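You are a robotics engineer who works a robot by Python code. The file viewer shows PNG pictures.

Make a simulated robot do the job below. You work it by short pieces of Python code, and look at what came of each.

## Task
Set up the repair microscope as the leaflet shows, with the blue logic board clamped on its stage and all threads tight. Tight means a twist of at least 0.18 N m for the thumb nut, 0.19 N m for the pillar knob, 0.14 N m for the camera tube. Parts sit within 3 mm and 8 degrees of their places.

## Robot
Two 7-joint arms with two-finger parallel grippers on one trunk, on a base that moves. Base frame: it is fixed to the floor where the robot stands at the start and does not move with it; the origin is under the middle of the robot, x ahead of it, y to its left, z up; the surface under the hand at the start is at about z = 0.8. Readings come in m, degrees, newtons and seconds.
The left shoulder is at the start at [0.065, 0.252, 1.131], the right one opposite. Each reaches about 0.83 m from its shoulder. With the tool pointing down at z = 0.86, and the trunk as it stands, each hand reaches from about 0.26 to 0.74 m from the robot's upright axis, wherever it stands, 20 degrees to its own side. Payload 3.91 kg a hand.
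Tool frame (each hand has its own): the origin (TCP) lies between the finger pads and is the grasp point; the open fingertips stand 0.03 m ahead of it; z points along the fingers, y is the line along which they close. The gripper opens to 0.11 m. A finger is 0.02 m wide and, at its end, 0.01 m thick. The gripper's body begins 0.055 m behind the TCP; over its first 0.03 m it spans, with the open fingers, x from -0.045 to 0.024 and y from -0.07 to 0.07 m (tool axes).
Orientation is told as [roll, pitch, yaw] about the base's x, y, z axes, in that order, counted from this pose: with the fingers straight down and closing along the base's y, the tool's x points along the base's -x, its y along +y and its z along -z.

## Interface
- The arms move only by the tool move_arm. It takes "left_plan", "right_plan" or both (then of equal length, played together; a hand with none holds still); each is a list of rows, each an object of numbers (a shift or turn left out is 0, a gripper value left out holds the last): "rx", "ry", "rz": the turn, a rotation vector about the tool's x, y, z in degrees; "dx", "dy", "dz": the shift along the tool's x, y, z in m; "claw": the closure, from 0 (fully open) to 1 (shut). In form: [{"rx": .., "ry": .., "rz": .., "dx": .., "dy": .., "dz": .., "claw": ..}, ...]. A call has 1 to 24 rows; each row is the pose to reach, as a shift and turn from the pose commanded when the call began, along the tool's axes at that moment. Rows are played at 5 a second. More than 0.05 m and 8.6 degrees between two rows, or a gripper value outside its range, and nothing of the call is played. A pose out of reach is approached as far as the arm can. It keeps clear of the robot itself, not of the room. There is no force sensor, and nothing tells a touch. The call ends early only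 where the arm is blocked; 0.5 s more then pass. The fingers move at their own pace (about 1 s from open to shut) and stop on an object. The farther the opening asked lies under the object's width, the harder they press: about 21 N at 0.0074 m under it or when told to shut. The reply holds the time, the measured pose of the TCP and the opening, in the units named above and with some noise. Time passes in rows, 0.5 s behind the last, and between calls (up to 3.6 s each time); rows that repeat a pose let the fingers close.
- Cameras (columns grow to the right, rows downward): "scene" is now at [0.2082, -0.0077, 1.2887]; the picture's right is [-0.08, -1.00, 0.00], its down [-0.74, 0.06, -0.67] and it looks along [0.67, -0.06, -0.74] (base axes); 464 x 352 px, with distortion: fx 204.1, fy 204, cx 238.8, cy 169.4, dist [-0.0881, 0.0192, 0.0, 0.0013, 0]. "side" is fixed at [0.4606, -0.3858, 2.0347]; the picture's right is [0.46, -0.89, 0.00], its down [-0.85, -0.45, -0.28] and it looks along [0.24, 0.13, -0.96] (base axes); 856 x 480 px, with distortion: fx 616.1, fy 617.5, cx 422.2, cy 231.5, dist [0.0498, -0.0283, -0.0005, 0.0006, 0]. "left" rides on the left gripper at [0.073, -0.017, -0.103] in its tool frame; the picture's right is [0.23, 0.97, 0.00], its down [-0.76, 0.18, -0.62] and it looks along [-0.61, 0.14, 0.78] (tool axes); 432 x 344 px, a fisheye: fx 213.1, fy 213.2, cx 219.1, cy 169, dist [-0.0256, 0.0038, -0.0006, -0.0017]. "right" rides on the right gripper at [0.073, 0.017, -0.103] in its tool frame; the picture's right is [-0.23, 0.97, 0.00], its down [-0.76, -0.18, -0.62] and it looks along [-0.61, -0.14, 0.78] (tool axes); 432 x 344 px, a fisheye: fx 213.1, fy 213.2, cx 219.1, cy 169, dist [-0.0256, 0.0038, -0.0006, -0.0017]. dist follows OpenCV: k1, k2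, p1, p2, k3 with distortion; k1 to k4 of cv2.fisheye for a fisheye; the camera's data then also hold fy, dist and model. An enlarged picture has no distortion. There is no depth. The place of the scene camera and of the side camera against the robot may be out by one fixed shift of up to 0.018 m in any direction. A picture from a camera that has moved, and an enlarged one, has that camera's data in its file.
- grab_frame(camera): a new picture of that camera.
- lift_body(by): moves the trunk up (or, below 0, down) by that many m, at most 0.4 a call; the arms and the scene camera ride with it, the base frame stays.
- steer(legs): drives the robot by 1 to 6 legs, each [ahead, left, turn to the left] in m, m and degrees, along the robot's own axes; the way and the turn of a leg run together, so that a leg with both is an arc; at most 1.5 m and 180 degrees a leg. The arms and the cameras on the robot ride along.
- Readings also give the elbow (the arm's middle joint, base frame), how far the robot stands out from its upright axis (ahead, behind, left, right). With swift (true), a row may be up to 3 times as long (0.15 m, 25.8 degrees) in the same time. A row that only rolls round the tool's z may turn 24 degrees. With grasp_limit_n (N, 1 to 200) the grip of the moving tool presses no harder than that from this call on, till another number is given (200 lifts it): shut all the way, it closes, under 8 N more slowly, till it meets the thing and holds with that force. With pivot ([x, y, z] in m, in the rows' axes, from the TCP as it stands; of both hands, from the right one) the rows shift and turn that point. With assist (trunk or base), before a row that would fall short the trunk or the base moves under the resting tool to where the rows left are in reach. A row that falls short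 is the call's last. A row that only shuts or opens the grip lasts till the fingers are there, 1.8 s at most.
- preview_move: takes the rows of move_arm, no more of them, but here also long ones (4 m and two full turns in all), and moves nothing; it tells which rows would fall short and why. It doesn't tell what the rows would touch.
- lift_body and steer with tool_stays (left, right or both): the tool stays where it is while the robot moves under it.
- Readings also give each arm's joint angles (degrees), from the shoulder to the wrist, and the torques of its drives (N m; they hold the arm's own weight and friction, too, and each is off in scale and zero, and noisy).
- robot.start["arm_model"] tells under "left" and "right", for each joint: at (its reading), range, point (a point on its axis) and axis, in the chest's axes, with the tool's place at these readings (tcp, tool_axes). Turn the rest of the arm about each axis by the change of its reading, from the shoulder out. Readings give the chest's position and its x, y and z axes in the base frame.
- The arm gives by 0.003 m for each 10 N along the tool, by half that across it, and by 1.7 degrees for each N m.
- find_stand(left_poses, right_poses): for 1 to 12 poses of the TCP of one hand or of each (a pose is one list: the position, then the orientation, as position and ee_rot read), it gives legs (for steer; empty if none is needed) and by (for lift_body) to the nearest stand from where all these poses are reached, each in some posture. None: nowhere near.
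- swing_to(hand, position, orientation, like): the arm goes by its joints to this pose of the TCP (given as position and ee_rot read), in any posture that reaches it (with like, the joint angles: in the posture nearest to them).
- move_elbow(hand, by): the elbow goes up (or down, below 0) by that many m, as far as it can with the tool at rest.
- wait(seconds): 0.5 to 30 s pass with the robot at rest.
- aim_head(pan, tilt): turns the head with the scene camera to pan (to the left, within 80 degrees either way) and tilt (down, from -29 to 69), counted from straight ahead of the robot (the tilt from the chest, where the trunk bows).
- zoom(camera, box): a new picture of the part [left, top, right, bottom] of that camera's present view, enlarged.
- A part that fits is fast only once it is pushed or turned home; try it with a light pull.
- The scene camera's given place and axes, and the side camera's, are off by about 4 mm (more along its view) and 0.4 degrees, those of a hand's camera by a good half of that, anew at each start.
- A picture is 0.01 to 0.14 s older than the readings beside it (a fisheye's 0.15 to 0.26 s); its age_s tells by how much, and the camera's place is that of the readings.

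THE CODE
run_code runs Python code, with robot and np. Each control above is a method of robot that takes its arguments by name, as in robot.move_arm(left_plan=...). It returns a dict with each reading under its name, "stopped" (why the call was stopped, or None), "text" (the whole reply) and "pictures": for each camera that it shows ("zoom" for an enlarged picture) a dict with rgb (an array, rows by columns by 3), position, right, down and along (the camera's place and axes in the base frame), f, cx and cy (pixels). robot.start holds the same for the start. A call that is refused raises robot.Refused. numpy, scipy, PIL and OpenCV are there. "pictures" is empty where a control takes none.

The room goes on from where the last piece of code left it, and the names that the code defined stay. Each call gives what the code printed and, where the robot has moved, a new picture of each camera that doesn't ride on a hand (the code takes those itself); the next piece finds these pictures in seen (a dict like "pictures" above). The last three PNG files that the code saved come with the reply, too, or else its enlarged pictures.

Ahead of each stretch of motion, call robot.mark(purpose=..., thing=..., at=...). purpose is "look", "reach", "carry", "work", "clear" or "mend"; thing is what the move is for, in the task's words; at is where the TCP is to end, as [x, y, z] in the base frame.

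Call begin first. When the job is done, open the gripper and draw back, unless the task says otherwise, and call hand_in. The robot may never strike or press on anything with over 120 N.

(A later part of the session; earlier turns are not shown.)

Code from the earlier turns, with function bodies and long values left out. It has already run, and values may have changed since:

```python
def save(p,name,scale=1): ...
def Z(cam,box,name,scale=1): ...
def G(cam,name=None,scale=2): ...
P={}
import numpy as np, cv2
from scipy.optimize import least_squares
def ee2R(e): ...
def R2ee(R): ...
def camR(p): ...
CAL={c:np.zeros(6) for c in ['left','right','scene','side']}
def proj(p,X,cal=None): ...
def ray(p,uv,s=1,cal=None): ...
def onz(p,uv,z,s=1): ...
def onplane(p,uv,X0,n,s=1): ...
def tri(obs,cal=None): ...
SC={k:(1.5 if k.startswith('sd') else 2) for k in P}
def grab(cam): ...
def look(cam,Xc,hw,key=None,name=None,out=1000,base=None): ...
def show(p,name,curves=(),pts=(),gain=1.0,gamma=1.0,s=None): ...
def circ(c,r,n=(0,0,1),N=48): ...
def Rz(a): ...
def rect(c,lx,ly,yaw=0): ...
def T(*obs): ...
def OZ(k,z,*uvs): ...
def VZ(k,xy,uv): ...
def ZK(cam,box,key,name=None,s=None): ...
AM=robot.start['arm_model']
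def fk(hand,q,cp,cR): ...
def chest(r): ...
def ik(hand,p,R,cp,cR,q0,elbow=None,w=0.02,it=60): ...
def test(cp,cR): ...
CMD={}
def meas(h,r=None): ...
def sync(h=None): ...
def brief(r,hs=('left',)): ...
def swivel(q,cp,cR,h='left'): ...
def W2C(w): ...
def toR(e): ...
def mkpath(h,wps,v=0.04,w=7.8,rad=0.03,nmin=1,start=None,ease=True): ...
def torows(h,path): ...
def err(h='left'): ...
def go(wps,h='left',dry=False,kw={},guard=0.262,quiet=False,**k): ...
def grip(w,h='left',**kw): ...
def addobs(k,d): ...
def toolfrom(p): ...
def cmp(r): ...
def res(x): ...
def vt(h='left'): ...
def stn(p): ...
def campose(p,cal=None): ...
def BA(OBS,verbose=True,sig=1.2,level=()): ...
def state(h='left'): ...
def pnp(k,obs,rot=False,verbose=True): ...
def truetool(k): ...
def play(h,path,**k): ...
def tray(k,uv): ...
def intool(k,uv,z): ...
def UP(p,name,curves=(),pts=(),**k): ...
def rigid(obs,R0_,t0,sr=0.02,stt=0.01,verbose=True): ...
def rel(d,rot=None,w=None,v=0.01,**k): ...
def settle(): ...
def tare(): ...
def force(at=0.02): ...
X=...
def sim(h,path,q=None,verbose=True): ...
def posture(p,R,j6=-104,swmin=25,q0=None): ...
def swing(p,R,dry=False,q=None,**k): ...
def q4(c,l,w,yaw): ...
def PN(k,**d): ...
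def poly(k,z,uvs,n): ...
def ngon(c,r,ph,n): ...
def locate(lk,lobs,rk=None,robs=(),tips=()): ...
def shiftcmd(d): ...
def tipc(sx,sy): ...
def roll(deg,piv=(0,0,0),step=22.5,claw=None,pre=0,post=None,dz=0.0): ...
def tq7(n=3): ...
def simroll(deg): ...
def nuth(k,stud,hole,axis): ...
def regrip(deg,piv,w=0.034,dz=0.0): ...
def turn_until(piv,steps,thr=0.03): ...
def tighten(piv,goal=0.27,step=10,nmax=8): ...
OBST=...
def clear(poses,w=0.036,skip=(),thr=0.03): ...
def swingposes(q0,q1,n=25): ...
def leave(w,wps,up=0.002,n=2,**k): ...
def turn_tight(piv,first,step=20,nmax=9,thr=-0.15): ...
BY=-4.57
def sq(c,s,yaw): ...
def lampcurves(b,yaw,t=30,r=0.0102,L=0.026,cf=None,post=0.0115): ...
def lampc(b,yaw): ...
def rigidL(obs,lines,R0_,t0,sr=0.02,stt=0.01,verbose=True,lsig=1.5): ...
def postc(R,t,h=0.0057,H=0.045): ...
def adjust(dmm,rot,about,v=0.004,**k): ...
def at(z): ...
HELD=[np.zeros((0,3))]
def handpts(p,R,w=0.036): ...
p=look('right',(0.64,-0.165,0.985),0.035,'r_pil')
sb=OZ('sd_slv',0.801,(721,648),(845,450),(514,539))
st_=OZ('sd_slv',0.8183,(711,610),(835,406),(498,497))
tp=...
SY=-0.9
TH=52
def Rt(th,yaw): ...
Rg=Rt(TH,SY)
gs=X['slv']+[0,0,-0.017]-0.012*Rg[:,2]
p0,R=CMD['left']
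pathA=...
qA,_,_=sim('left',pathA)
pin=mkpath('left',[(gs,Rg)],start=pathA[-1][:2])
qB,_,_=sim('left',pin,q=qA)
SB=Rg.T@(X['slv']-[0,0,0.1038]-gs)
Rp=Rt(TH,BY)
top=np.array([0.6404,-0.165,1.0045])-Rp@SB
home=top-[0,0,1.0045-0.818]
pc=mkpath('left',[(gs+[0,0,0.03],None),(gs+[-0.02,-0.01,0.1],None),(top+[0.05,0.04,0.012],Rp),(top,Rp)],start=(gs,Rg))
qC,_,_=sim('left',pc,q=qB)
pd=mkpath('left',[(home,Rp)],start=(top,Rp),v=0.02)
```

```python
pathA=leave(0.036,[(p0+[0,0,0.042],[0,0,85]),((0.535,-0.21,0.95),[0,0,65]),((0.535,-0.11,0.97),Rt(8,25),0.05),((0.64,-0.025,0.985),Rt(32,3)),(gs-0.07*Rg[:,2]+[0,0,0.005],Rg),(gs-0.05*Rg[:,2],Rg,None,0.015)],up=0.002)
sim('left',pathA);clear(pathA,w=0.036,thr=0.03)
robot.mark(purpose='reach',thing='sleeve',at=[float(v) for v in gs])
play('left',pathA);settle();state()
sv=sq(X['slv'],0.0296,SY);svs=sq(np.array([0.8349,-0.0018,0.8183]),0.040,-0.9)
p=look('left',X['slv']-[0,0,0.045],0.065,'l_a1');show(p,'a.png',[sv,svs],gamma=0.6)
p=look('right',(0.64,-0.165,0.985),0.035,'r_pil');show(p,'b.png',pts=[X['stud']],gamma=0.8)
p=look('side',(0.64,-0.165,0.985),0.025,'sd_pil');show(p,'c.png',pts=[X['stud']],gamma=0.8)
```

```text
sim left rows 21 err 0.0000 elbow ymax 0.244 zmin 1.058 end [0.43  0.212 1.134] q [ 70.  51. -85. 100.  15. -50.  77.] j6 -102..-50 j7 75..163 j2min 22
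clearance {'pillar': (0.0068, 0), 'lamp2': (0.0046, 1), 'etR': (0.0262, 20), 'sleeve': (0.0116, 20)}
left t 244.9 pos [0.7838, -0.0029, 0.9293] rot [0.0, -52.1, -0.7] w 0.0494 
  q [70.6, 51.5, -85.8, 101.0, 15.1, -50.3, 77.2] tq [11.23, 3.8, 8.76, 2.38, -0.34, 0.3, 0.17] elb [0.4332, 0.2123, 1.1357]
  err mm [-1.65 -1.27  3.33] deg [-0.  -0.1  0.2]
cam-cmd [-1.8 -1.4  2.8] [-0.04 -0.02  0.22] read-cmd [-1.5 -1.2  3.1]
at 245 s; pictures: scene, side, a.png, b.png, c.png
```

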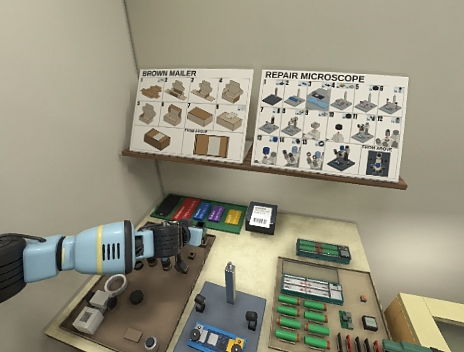

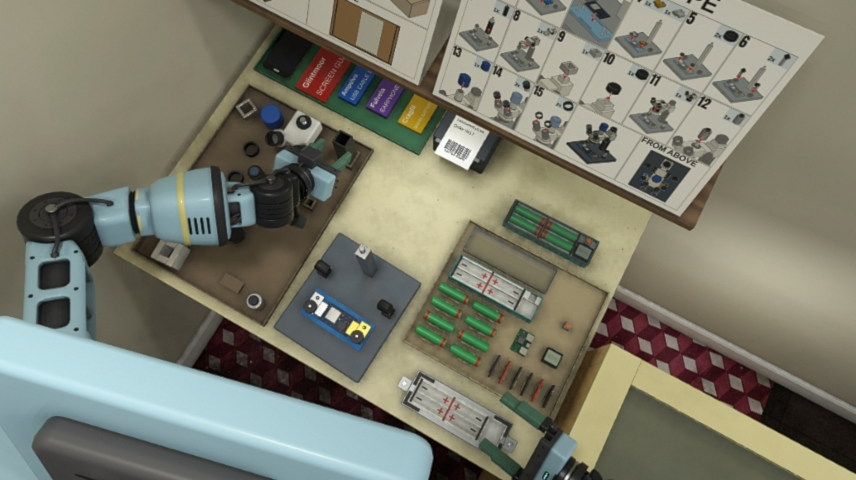

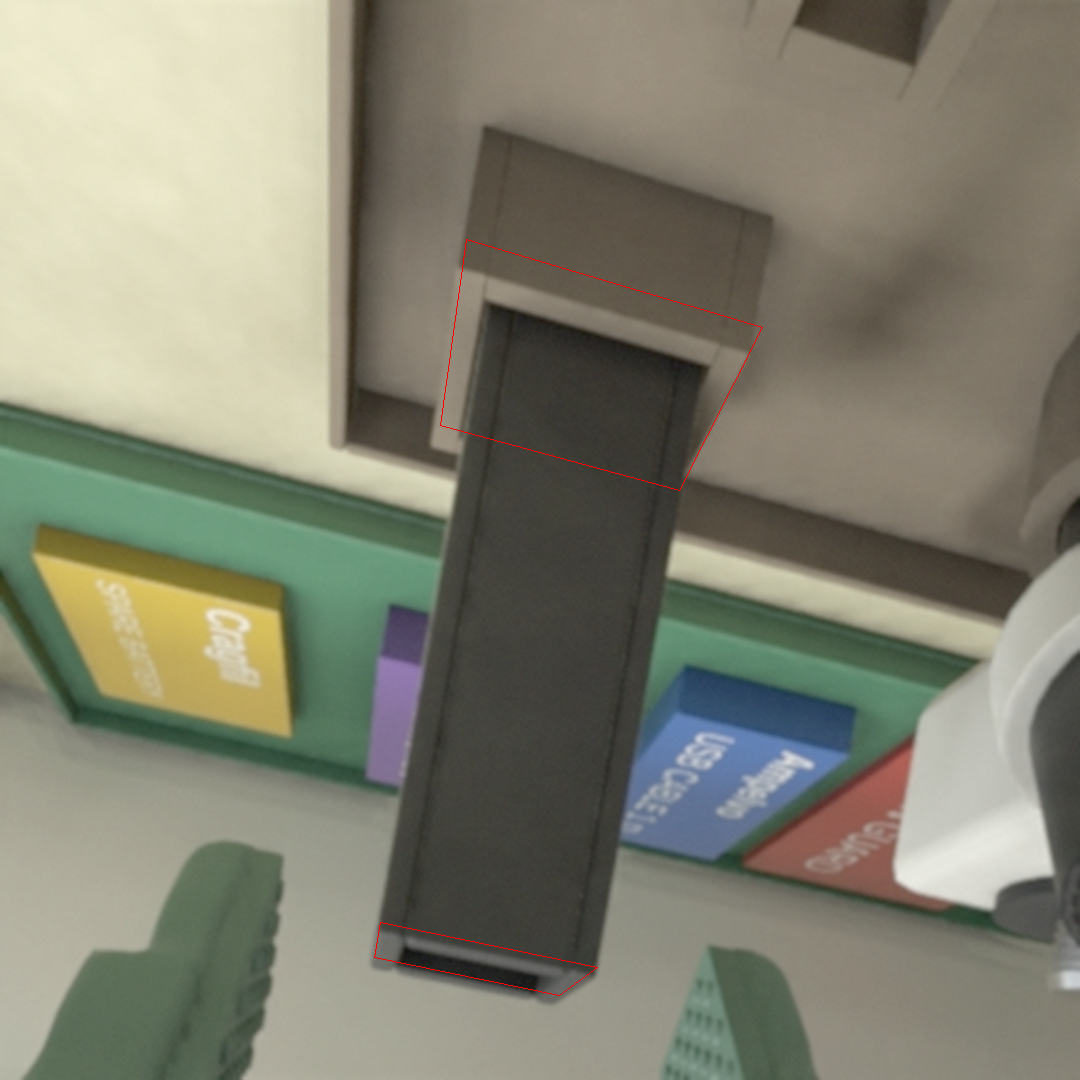

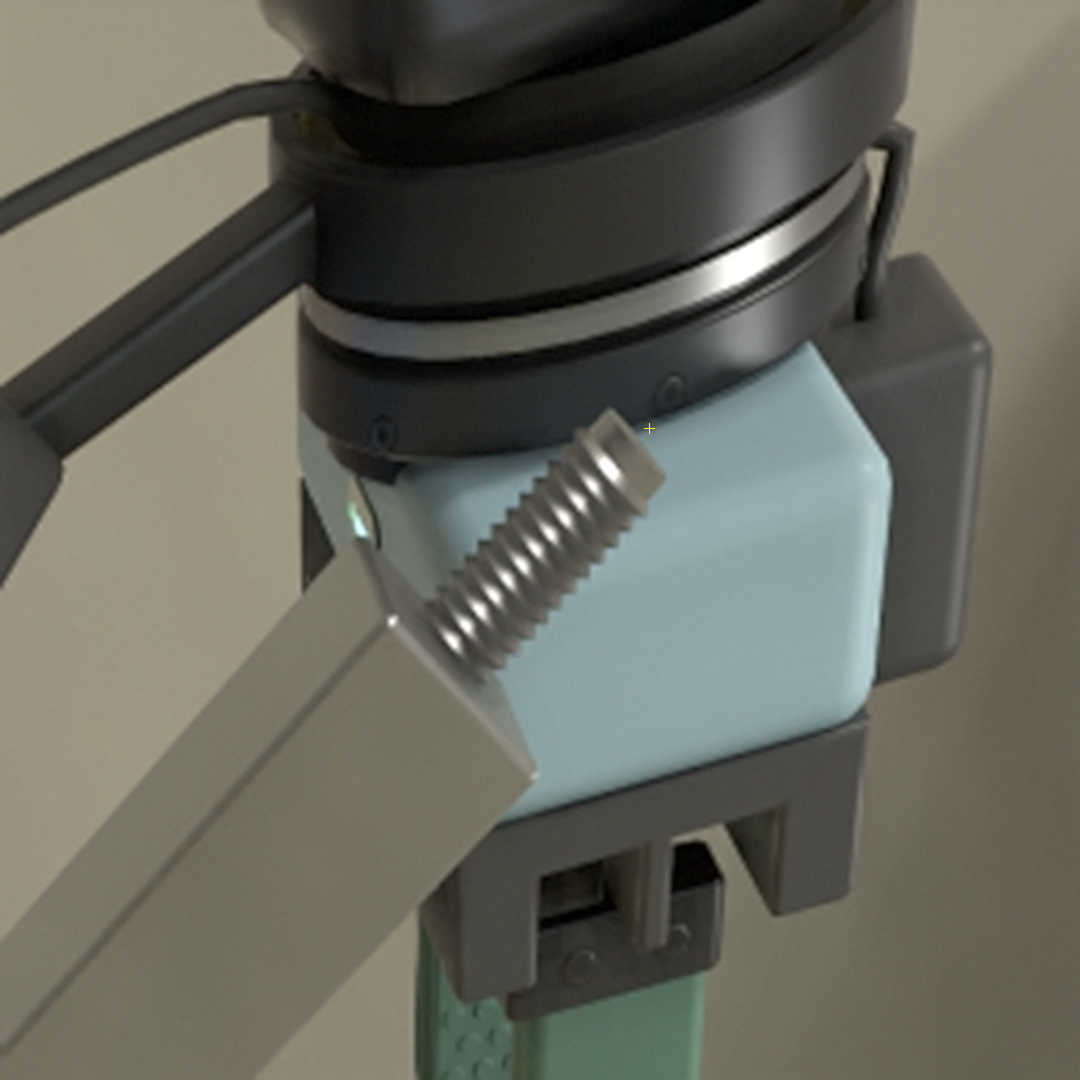

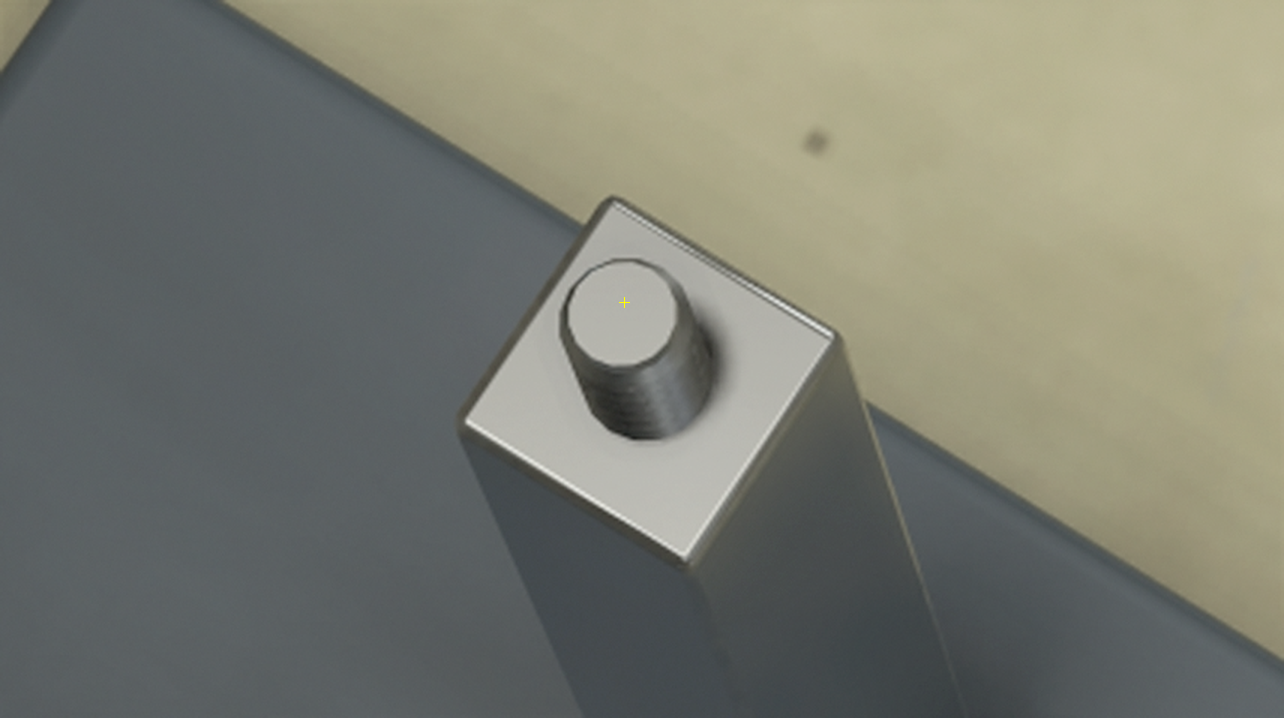

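```python
print(VZ('sd_pil',(0.6401,-0.16485),(622,313)),VZ('sd_pil',(0.6401,-0.16485),(650.5,380.5)))
T(('sd_pil',622,313),('r_pil',638,442));a=T(('sd_pil',692,571),('r_pil',392,622));T(('sd_pil',843,334),('r_pil',537,778));T(('sd_pil',455,425),('r_pil',355,540))
for z in(0.979,0.981):
    c=OZ('sd_pil',z,(612,193),(843,334),(692,571),(455,425));print(c.mean(0),[np.linalg.norm(c[i]-c[i-1]).round(4) for i in range(4)],np.degrees(np.arctan2(*(c[0]+c[1]-c[2]-c[3])[[1,0]])))
st2=OZ('sd_slv',0.8215,(711,610),(835,406),(498,497));print(st2)
d=locate('l_a1',[(sb[0],(485,126)),(sb[2],(773,215)),(st2[0],(461,265)),(st2[2],(752,352)),(sv[2],(379,929)),(sv[3],(598,972)),(sv[1],(372,964)),(sv[0],(556,1003))])
print(T(('sd_slv',634,357),('l_a1',379,929)),T(('sd_slv',465,269),('l_a1',598,972)))
```

```text
(0.9988, 0.13) (0.978, 0.05)
[ 0.6401 -0.165   0.9995] [0.3 0.3]
[ 0.629  -0.1752  0.9789] [0.45 0.45]
[ 0.6501 -0.1762  0.9789] [0.19 0.19]
[ 0.6306 -0.1538  0.9786] [0.46 0.46]
[ 0.64   -0.1651  0.979 ] [np.float64(0.0213), np.float64(0.0209), np.float64(0.0214), np.float64(0.0214)] -3.7484197239030213
[ 0.6396 -0.1655  0.981 ] [np.float64(0.0213), np.float64(0.0208), np.float64(0.0213), np.float64(0.0213)] -3.7484197239030475
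[[ 0.8134 -0.0225  0.8215]
 [ 0.8534 -0.0229  0.8215]
 [ 0.8145  0.0174  0.8215]]
true tool [ 0.7822 -0.003   0.9281] minus cmd [-3.28 -1.39  2.15] adj [-1.4 -0.  -0.6] res [-0.7 -0.  -0.3  3.1 -2.3  2.6 -1.3 -4.   1.9 -2.1  2.5  0.5  0.  -1.4  0.8  1.1 -0.5  0.5 -1.5]
[ 0.8187 -0.017   0.9049] [0.05 0.05]
[0.8195 0.0129 0.9045] [0.06 0.06]
[ 0.8187 -0.017   0.9049] [0.8195 0.0129 0.9045]
at 245 s; pictures: none, as the robot has not moved
```

```python
X['stud']=np.array([0.6401,-0.165,0.9992]);X['ptop']=np.array([0.6401,-0.165,0.9785])
OBST['pillar']=((0.6401,-0.165),0.0155,1.0)
shiftcmd(d)
go([(gs-0.025*Rg[:,2],Rg,0.044,0.015),(gs,Rg,None,0.012)])
tare();grip(0.0);force();settle();state()
p=look('left',X['slv']-[0,0,0.045],0.065,'l_a2');show(p,'a.png',[sv],gamma=0.6)
```

```text
left t 246.9 pos [0.827, -0.0023, 0.8954] rot [-0.1, -52.0, -0.6] w 0.0438 
  q [69.4, 44.4, -85.5, 86.3, 15.3, -42.8, 75.0] tq [13.72, 3.55, 8.29, 1.73, -0.12, 0.52, 0.07] elb [0.4529, 0.1825, 1.1209]
  err mm [ 2.15 -0.05  0.21] deg [-0.06  0.    0.22]
left t 247.7 pos [0.8271, -0.0022, 0.8955] rot [-0.1, -52.0, -0.6] w 0.0303 
  q [69.4, 44.4, -85.5, 86.3, 15.4, -42.8, 75.0] tq [13.21, 3.33, 8.27, 1.77, -0.24, 0.4, 0.11] elb [0.4529, 0.1825, 1.1209]
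  err mm [2.25 0.05 0.31] deg [-0.06  0.    0.22]
  hand pushes with F [-0.3 -0.4 -0.3] M [ 0.1  -0.2   0.18] dtq [-0.51 -0.22 -0.02  0.04 -0.12 -0.12  0.04]
cam-cmd [ 2.5  0.3 -0.4] [-0.13  0.04  0.11] read-cmd [2.3 0.1 0.3]
at 248 s; pictures: scene, side, a.png
```

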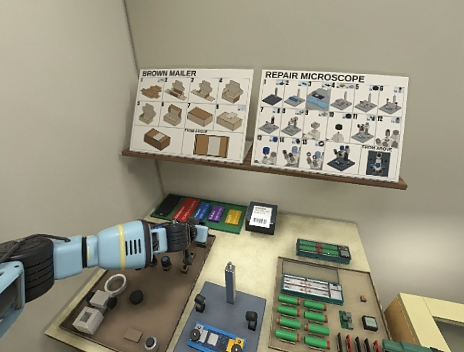

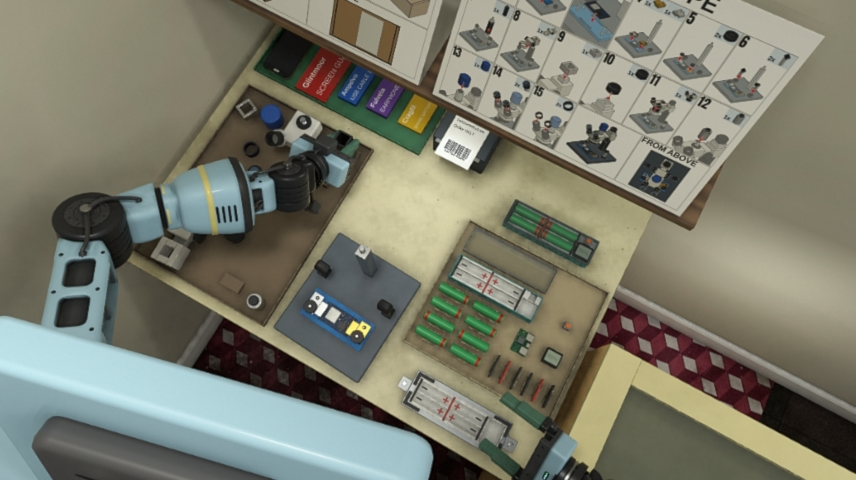

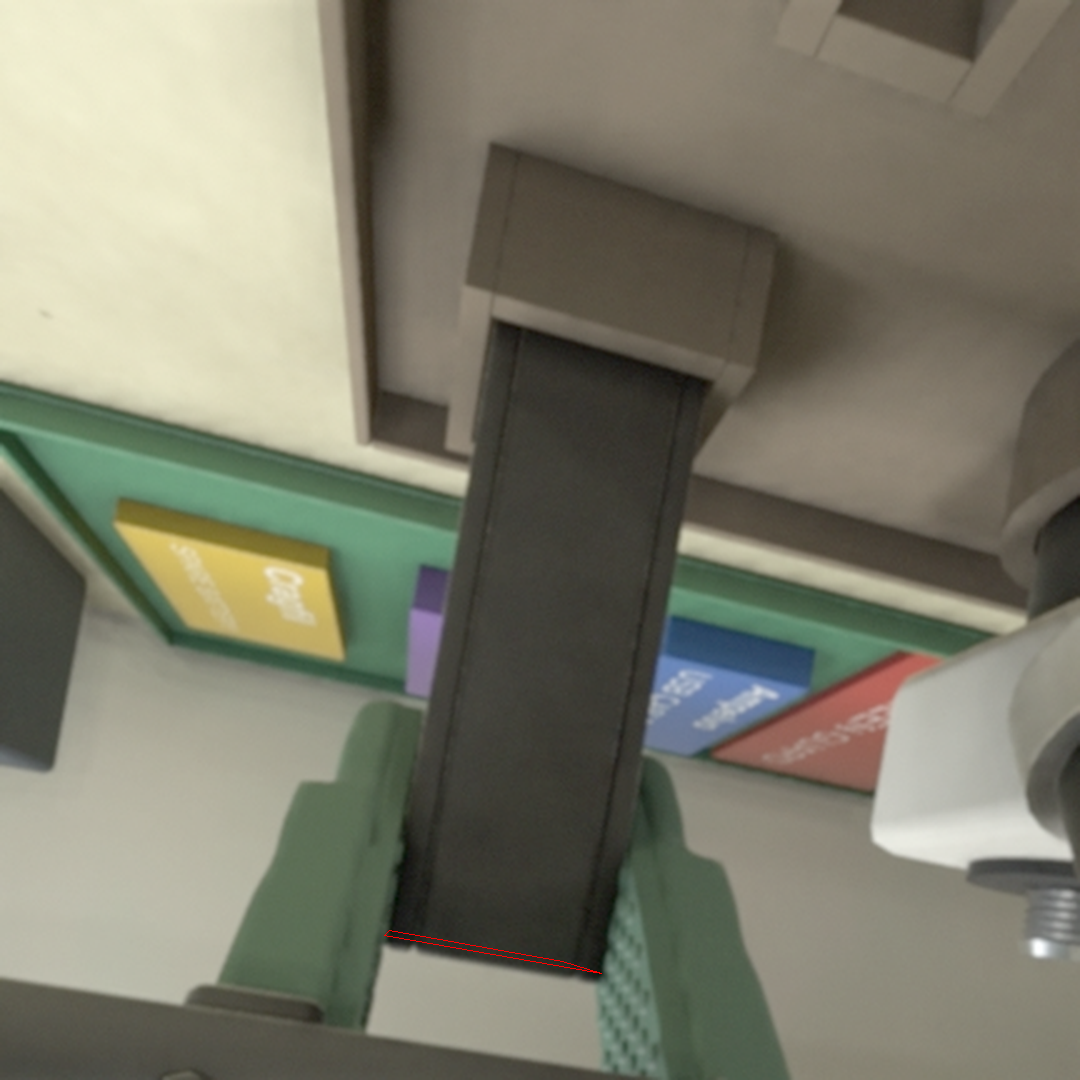

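```python
d=locate('l_a2',[(sb[0],(492,142)),(sb[2],(778,234)),(st2[0],(463,284)),(st2[2],(756,369)),(sv[2],(388,944)),(sv[3],(600,980))])
a,b=truetool('l_a2');SB=b.T@(np.array([0.8343,-0.0024,0.801])-a);print(SB)
Rp=Rt(TH,-4.4);hov=X['ptop']+[0,0,0.0045]-Rp@SB;p0=CMD['left'][0]
pc=mkpath('left',[(p0+[0,0,0.03],None,None,0.012),(p0+[-0.02,-0.01,0.11],None),(hov+[0.04,0.035,0.036],Rp),(hov+[0,0,0.03],Rp,None,0.025),(hov,Rp,None,0.01)],rad=0.012)
sim('left',pc);print(np.array([p+R@SB for p,R,c in pc]).round(3))
```

```text
true tool [ 0.8257 -0.0023  0.8939] minus cmd [ 0.81 -0.   -1.31] adj [-1.7 -0.3 -0.9] res [-0.8 -0.2 -0.5  2.7 -1.4  2.2 -1.6 -2.3  1.7 -1.6  2.6 -0.8 -1.  -0.1 -0.3]
[0.0678 0.0002 0.064 ]
sim left rows 16 err 0.0000 elbow ymax 0.214 zmin 1.121 end [0.497 0.154 1.169] q [ 83.  39. -85. 138.  24. -97.  88.] j6 -98..-44 j7 70..88 j2min 38
[[ 0.834 -0.002  0.808]
 [ 0.834 -0.002  0.82 ]
 [ 0.833 -0.003  0.831]
 [ 0.825 -0.007  0.867]
 [ 0.815 -0.011  0.904]
 [ 0.793 -0.03   0.929]
 [ 0.768 -0.052  0.949]
 [ 0.743 -0.074  0.969]
 [ 0.718 -0.097  0.989]
 [ 0.693 -0.119  1.009]
 [ 0.671 -0.138  1.018]
 [ 0.653 -0.154  1.015]
 [ 0.641 -0.164  1.007]
 [ 0.64  -0.165  0.998]
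 [ 0.64  -0.165  0.988]
 [ 0.64  -0.165  0.983]]
at 248 s; pictures: none, as the robot has not moved
```

```python
pc=mkpath('left',[(p0+[0,0,0.03],None,None,0.012),(p0+[-0.02,-0.01,0.11],None),(hov+[0.04,0.035,0.04],Rp),(hov+[0,0,0.034],Rp,None,0.025),(hov,Rp,None,0.01)],rad=0.012)
robot.mark(purpose='carry',thing='sleeve',at=[float(v) for v in hov-[0,0,0.165]])
play('left',pc);settle();state()
pt=sq(X['ptop'],0.0218,-4.4)
p=look('left',X['ptop']+[0,0,0.01],0.04,'l_a3');show(p,'a.png',[pt],gamma=0.6)
p=look('right',X['ptop']+[0,0,0.015],0.045,'r_a3');show(p,'b.png',[pt],gamma=0.6)
p=look('side',X['ptop']+[0,0,0.05],0.035,'sd_a3');show(p,'c.png',[pt],gamma=0.6)
```

```text
left t 251.9 pos [0.6343, -0.1641, 1.0756] rot [0.0, -52.1, -4.1] w 0.0303 
  q [84.1, 38.6, -86.1, 137.4, 24.4, -96.0, 88.2] tq [10.63, 1.0, 7.7, 1.54, -0.61, 0.33, 0.11] elb [0.4994, 0.1537, 1.1722]
  err mm [ 2.89  0.43 -0.28] deg [-0.01 -0.1   0.3 ]
cam-cmd [ 2.6  0.8 -0.3] [-0.07 -0.12  0.12] read-cmd [2.8 0.5 0.1]
at 252 s; pictures: scene, side, a.png, b.png, c.png
```

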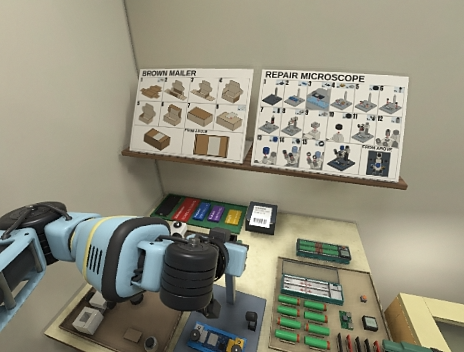

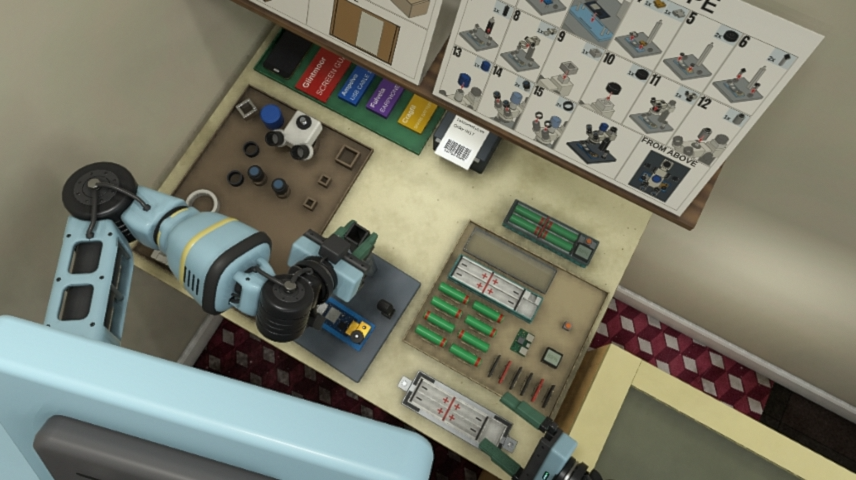

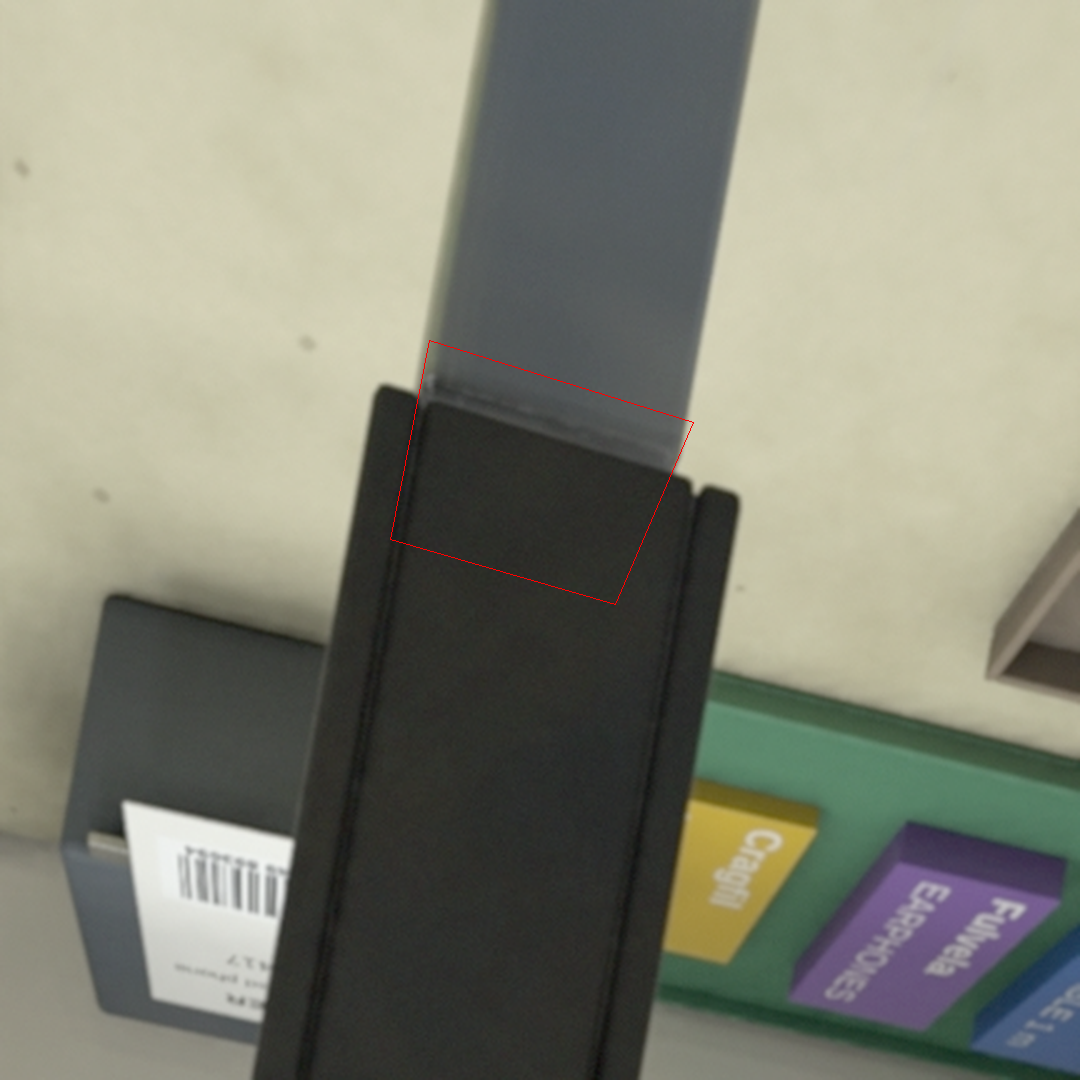

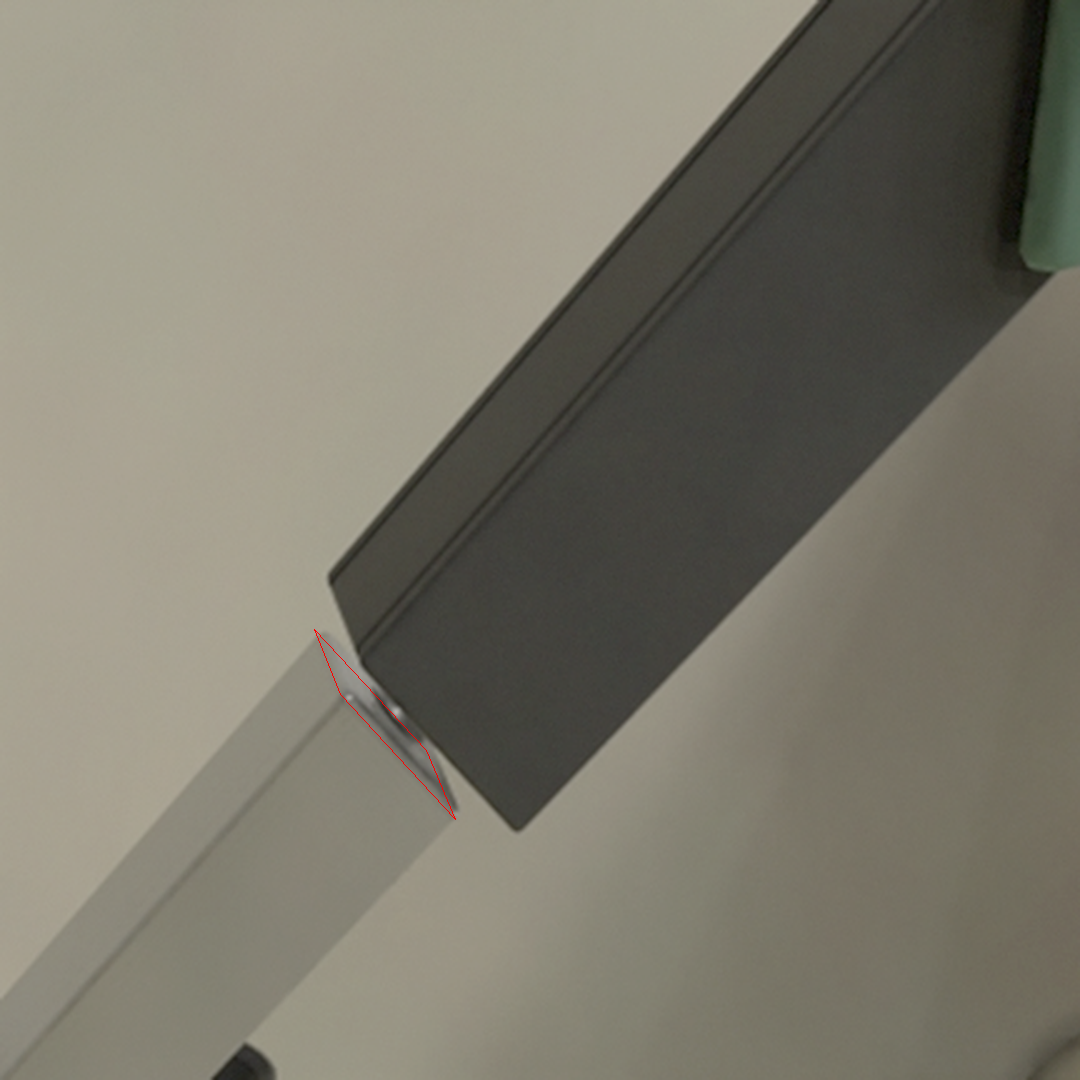

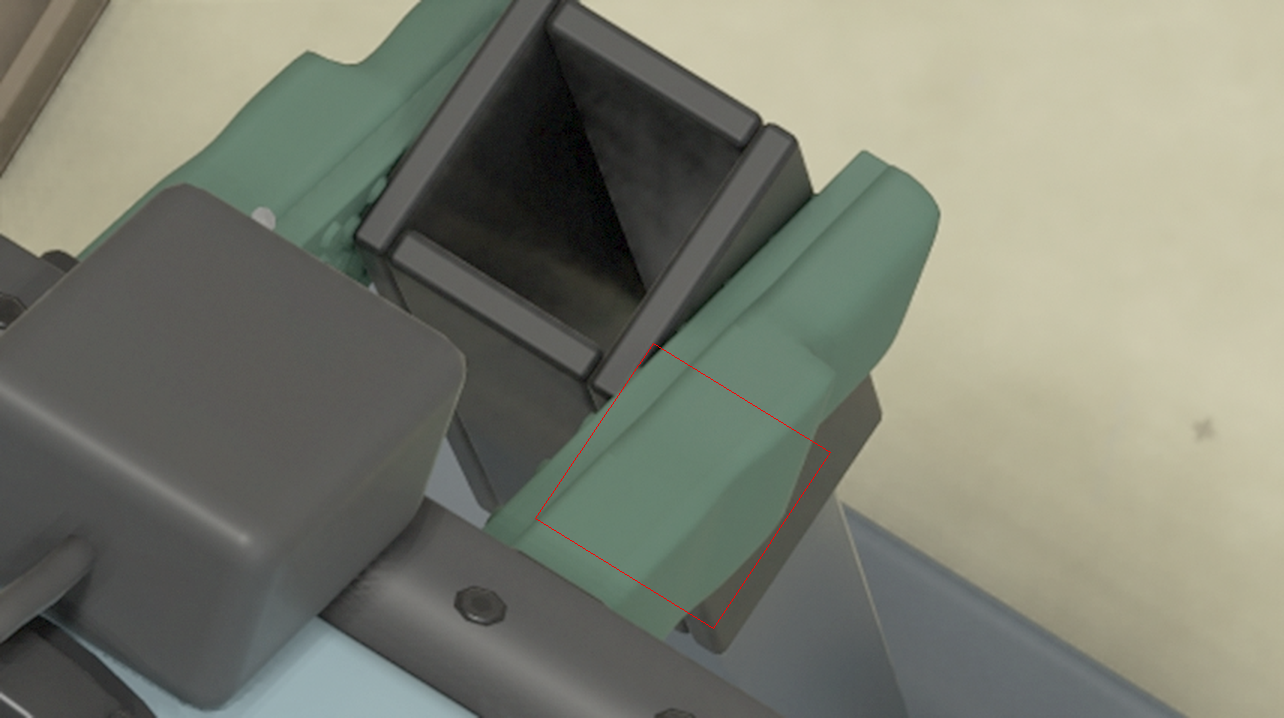

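```python
pnp('l_a3',[(pt[2],(423,377)),(pt[3],(686,452))])
pnp('r_a3',[(pt[3],(319,631)),(pt[2],(346,695)),(pt[1],(459,815))])
def slvfit(obs,lines,H=0.0151):
    return rigidL([(k,(a*H,b*H,z),uv) for k,a,b,z,uv in obs],[(k,(a*H,b*H,0),(a*H,b*H,.1),uv) for k,a,b,uv in lines],Rz(-4.4),X['ptop'])
Rs,ts=slvfit([('l_a3',-1,-1,0,(377,380)),('l_a3',-1,1,0,(742,494)),('r_a3',-1,1,0,(326,579)),('r_a3',-1,-1,0,(360,665)),('r_a3',1,-1,0,(517,834)),('sd_a3',1,-1,0,(884,417)),('sd_a3',-1,-1,0,(720,658)),('sd_a3',1,-1,0.1038,(795,133)),('sd_a3',-1,1,0.1038,(351,239))],
 [('r_a3',-1,1,(815,0)),('r_a3',1,-1,(1040,285)),('l_a3',-1,-1,(250,1079)),('l_a3',-1,1,(638,1079))])
show(P['r_a3'],'b.png',[pt]+postc(Rs,ts,0.0151,0.1),gamma=0.6);show(P['l_a3'],'a.png',[pt]+postc(Rs,ts,0.0151,0.1),gamma=0.6)
```

```text
pnp l_a3 [-1.35  0.02 -1.54] [ 0.03  0.   -0.02] res [ 0.8 -2.7 -0.8  2.7]
pnp r_a3 [-1.25 -1.9  -0.18] [0.01 0.01 0.  ] res [ 0.2 -2.1 -1.2 -0.7  0.9  2.9]
shift [1.77 0.55 3.57] turn [-0.1  -0.27  0.01] res [-0.6 -0.8  3.5 -2.6 -2.5 -4.8  0.1 -1.9  3.9  1.2  4.5 -3.1  5.4  0.4  5.6  3.7 -2.6 -2.3  3.1 -3.5  1.8  3.8]
at 252 s; pictures: b.png, a.png
```

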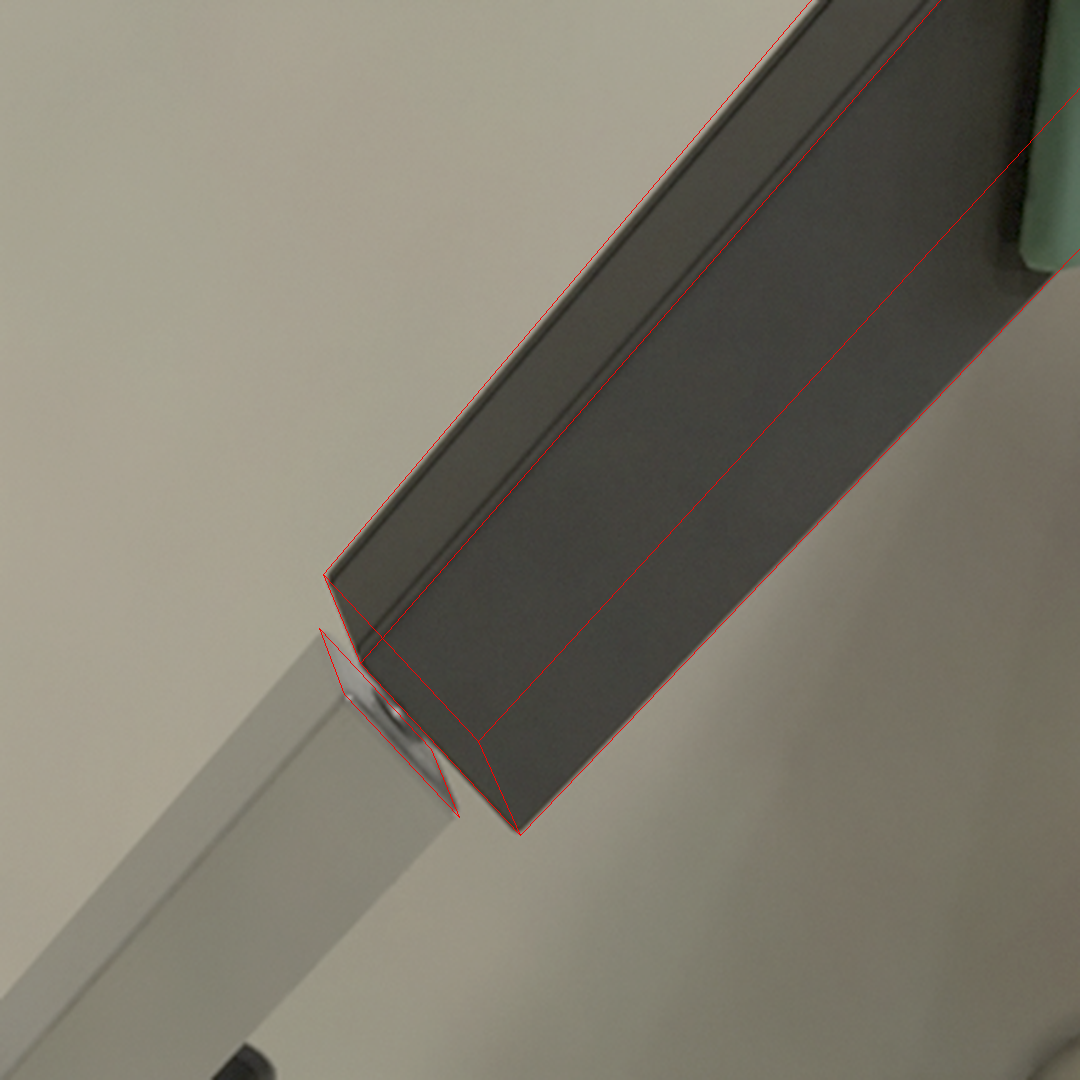

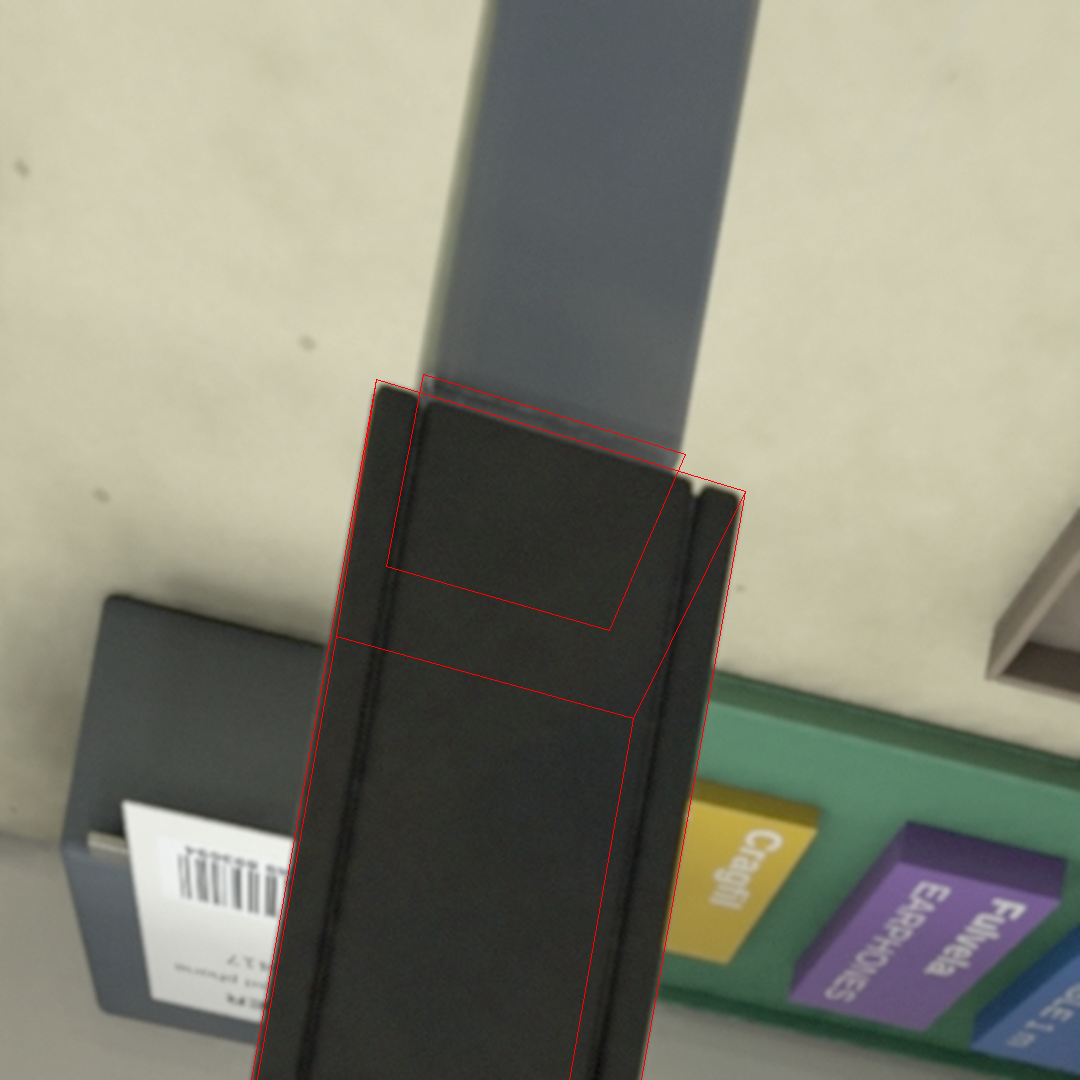

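```python
adjust([-1.75,-0.5,-2.0],[0.1,0.2,0],SB);settle();tare()
p=look('left',X['ptop']+[0,0,0.003],0.025,'l_a4');show(p,'a.png',gamma=0.6)
p=look('right',X['ptop']+[0,0,0.003],0.03,'r_a4');show(p,'b.png',gamma=0.6)
```

```text
left t 252.9 pos [0.633, -0.1638, 1.0741] rot [0.0, -52.1, -4.2] w 0.0303 
  q [83.9, 38.5, -86.3, 137.7, 23.9, -96.2, 88.5] tq [10.13, 0.09, 7.45, 1.77, -0.63, 0.19, 0.16] elb [0.4968, 0.1552, 1.1703]
  err mm [3.02 1.39 0.19] deg [-0.11 -0.3   0.2 ]
at 253 s; pictures: scene, side, a.png, b.png
```

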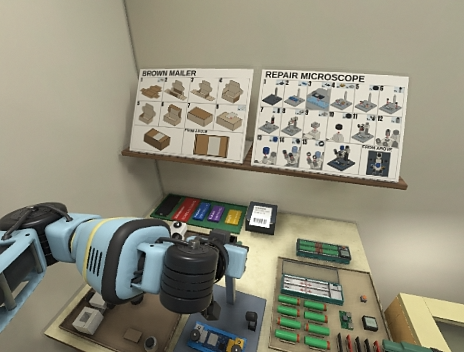

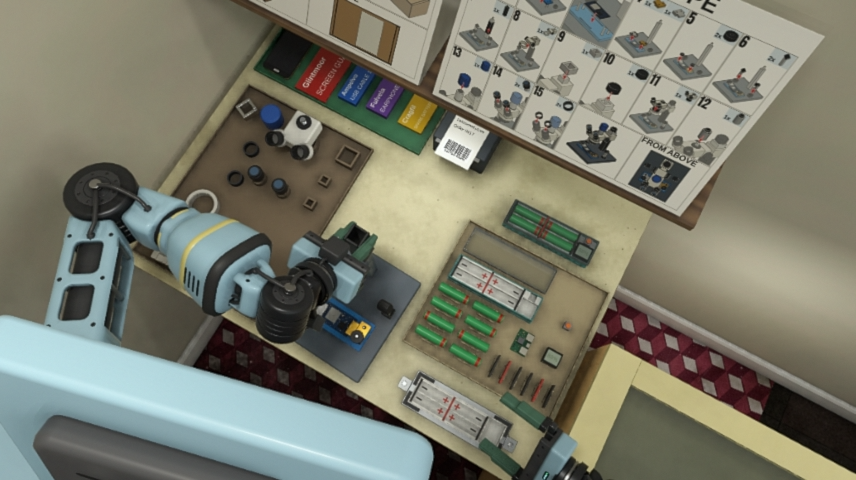

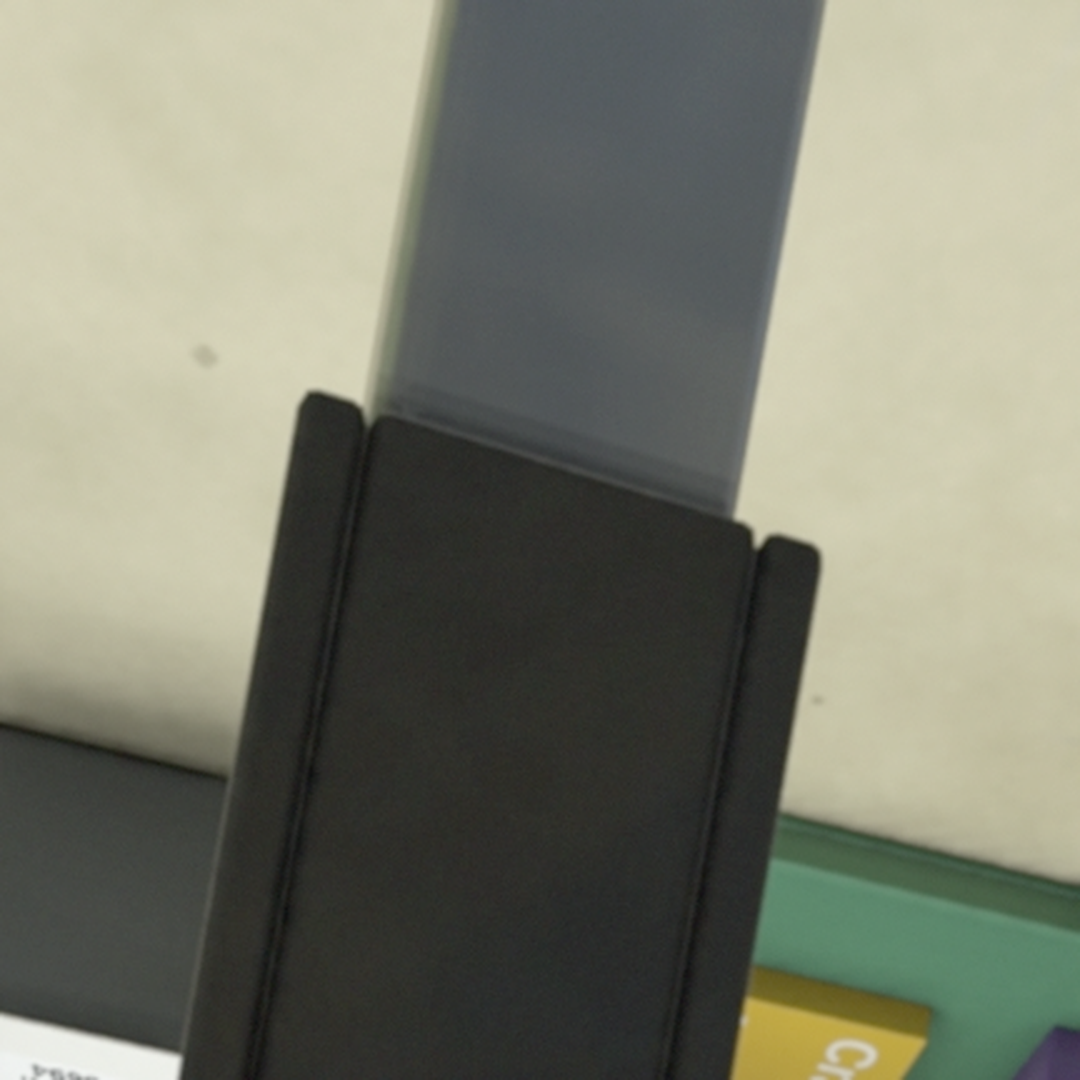

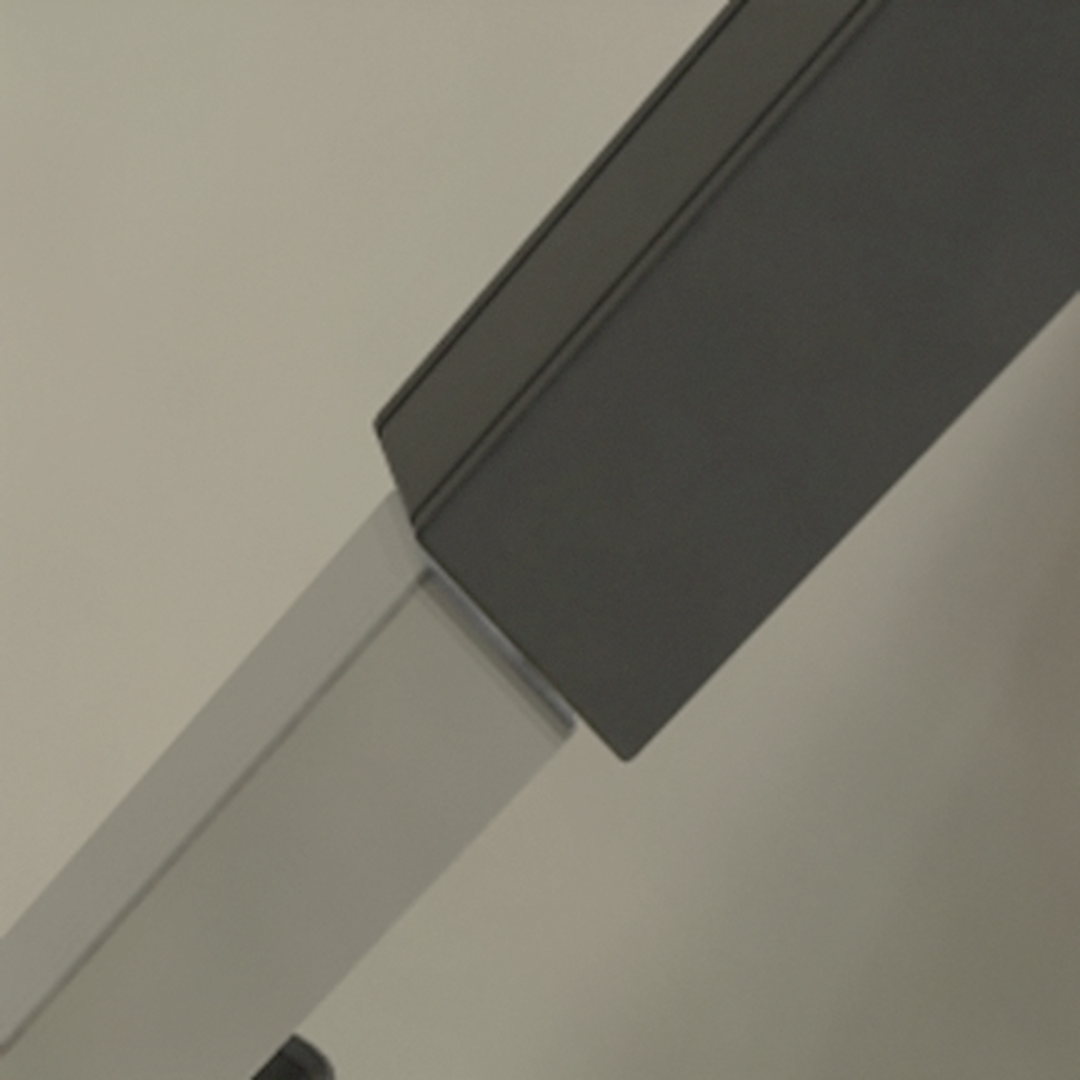

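```python
def pnpL(k,obs,lines,verbose=True):
    p=P[k];s=SC[k];st=p.setdefault('st','S_'+k);CAL[st]=np.zeros(6);pr=lambda Xw:(proj(p,np.array(Xw))+.5)*s-.5
    def res(x):
        CAL[st]=np.r_[x,0,0,0];o=[(pr(Xw)-np.array(uv))/1.5 for Xw,uv in obs]
        for a,b,uv in lines:
            A,B=pr(a),pr(b);n=np.array([-(B-A)[1],(B-A)[0]]);n/=np.linalg.norm(n);o.append([n@(np.array(uv)-A)/1.5])
        return np.r_[np.concatenate(o),x/0.002]
    r=least_squares(res,np.zeros(3),x_scale=1e-3);res(r.x)
    if verbose: print('pnp',k,(r.x*1000).round(2),'res',(r.fun[:-3]*1.5).round(1))
def vl(Xp,uv,L=-0.05): return (Xp,Xp+[0,0,L],uv)
pt=sq(X['ptop'],0.0215,-4.4)
pnpL('l_a4',[],[vl(pt[2],(366,400)),vl(pt[2],(436,2)),vl(pt[3],(738,505)),vl(pt[3],(826,2)),(pt[2],pt[3],(560,452))])
pnpL('r_a4',[(pt[1],(577,724)),(pt[2],(428,572))],[vl(pt[3],(385,498)),vl(pt[3],(2,937)),vl(pt[1],(295,1030))])
Rs,ts=slvfit([('l_a4',-1,-1,0,(303,386)),('l_a4',-1,1,0,(823,550)),('r_a4',-1,1,0,(372,425)),('r_a4',-1,-1,0,(418,540)),('r_a4',1,-1,0,(626,765))],
 [('r_a4',-1,1,(728,0)),('r_a4',1,-1,(1079,292)),('l_a4',-1,-1,(181,1079)),('l_a4',-1,1,(734,1079))],H=0.0149)
```

```text
pnp l_a4 [ 0.95  0.79 -1.4 ] res [ 0.5 -0.9  1.4 -1.   0. ]
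pnp r_a4 [-2.4  -4.35 -0.  ] res [ 1.2  5.4  0.3 -3.7 -2.2 -0.4  0.4]
shift [1.6  0.84 2.34] turn [ 0.15 -0.85 -0.02] res [  7.2 -13.3   8.8 -14.   16.   -2.9  15.5  -0.3  19.5  -4.7 -10.8  -4.9  -0.7  -0. ]
at 253 s; pictures: none, as the robot has not moved
```

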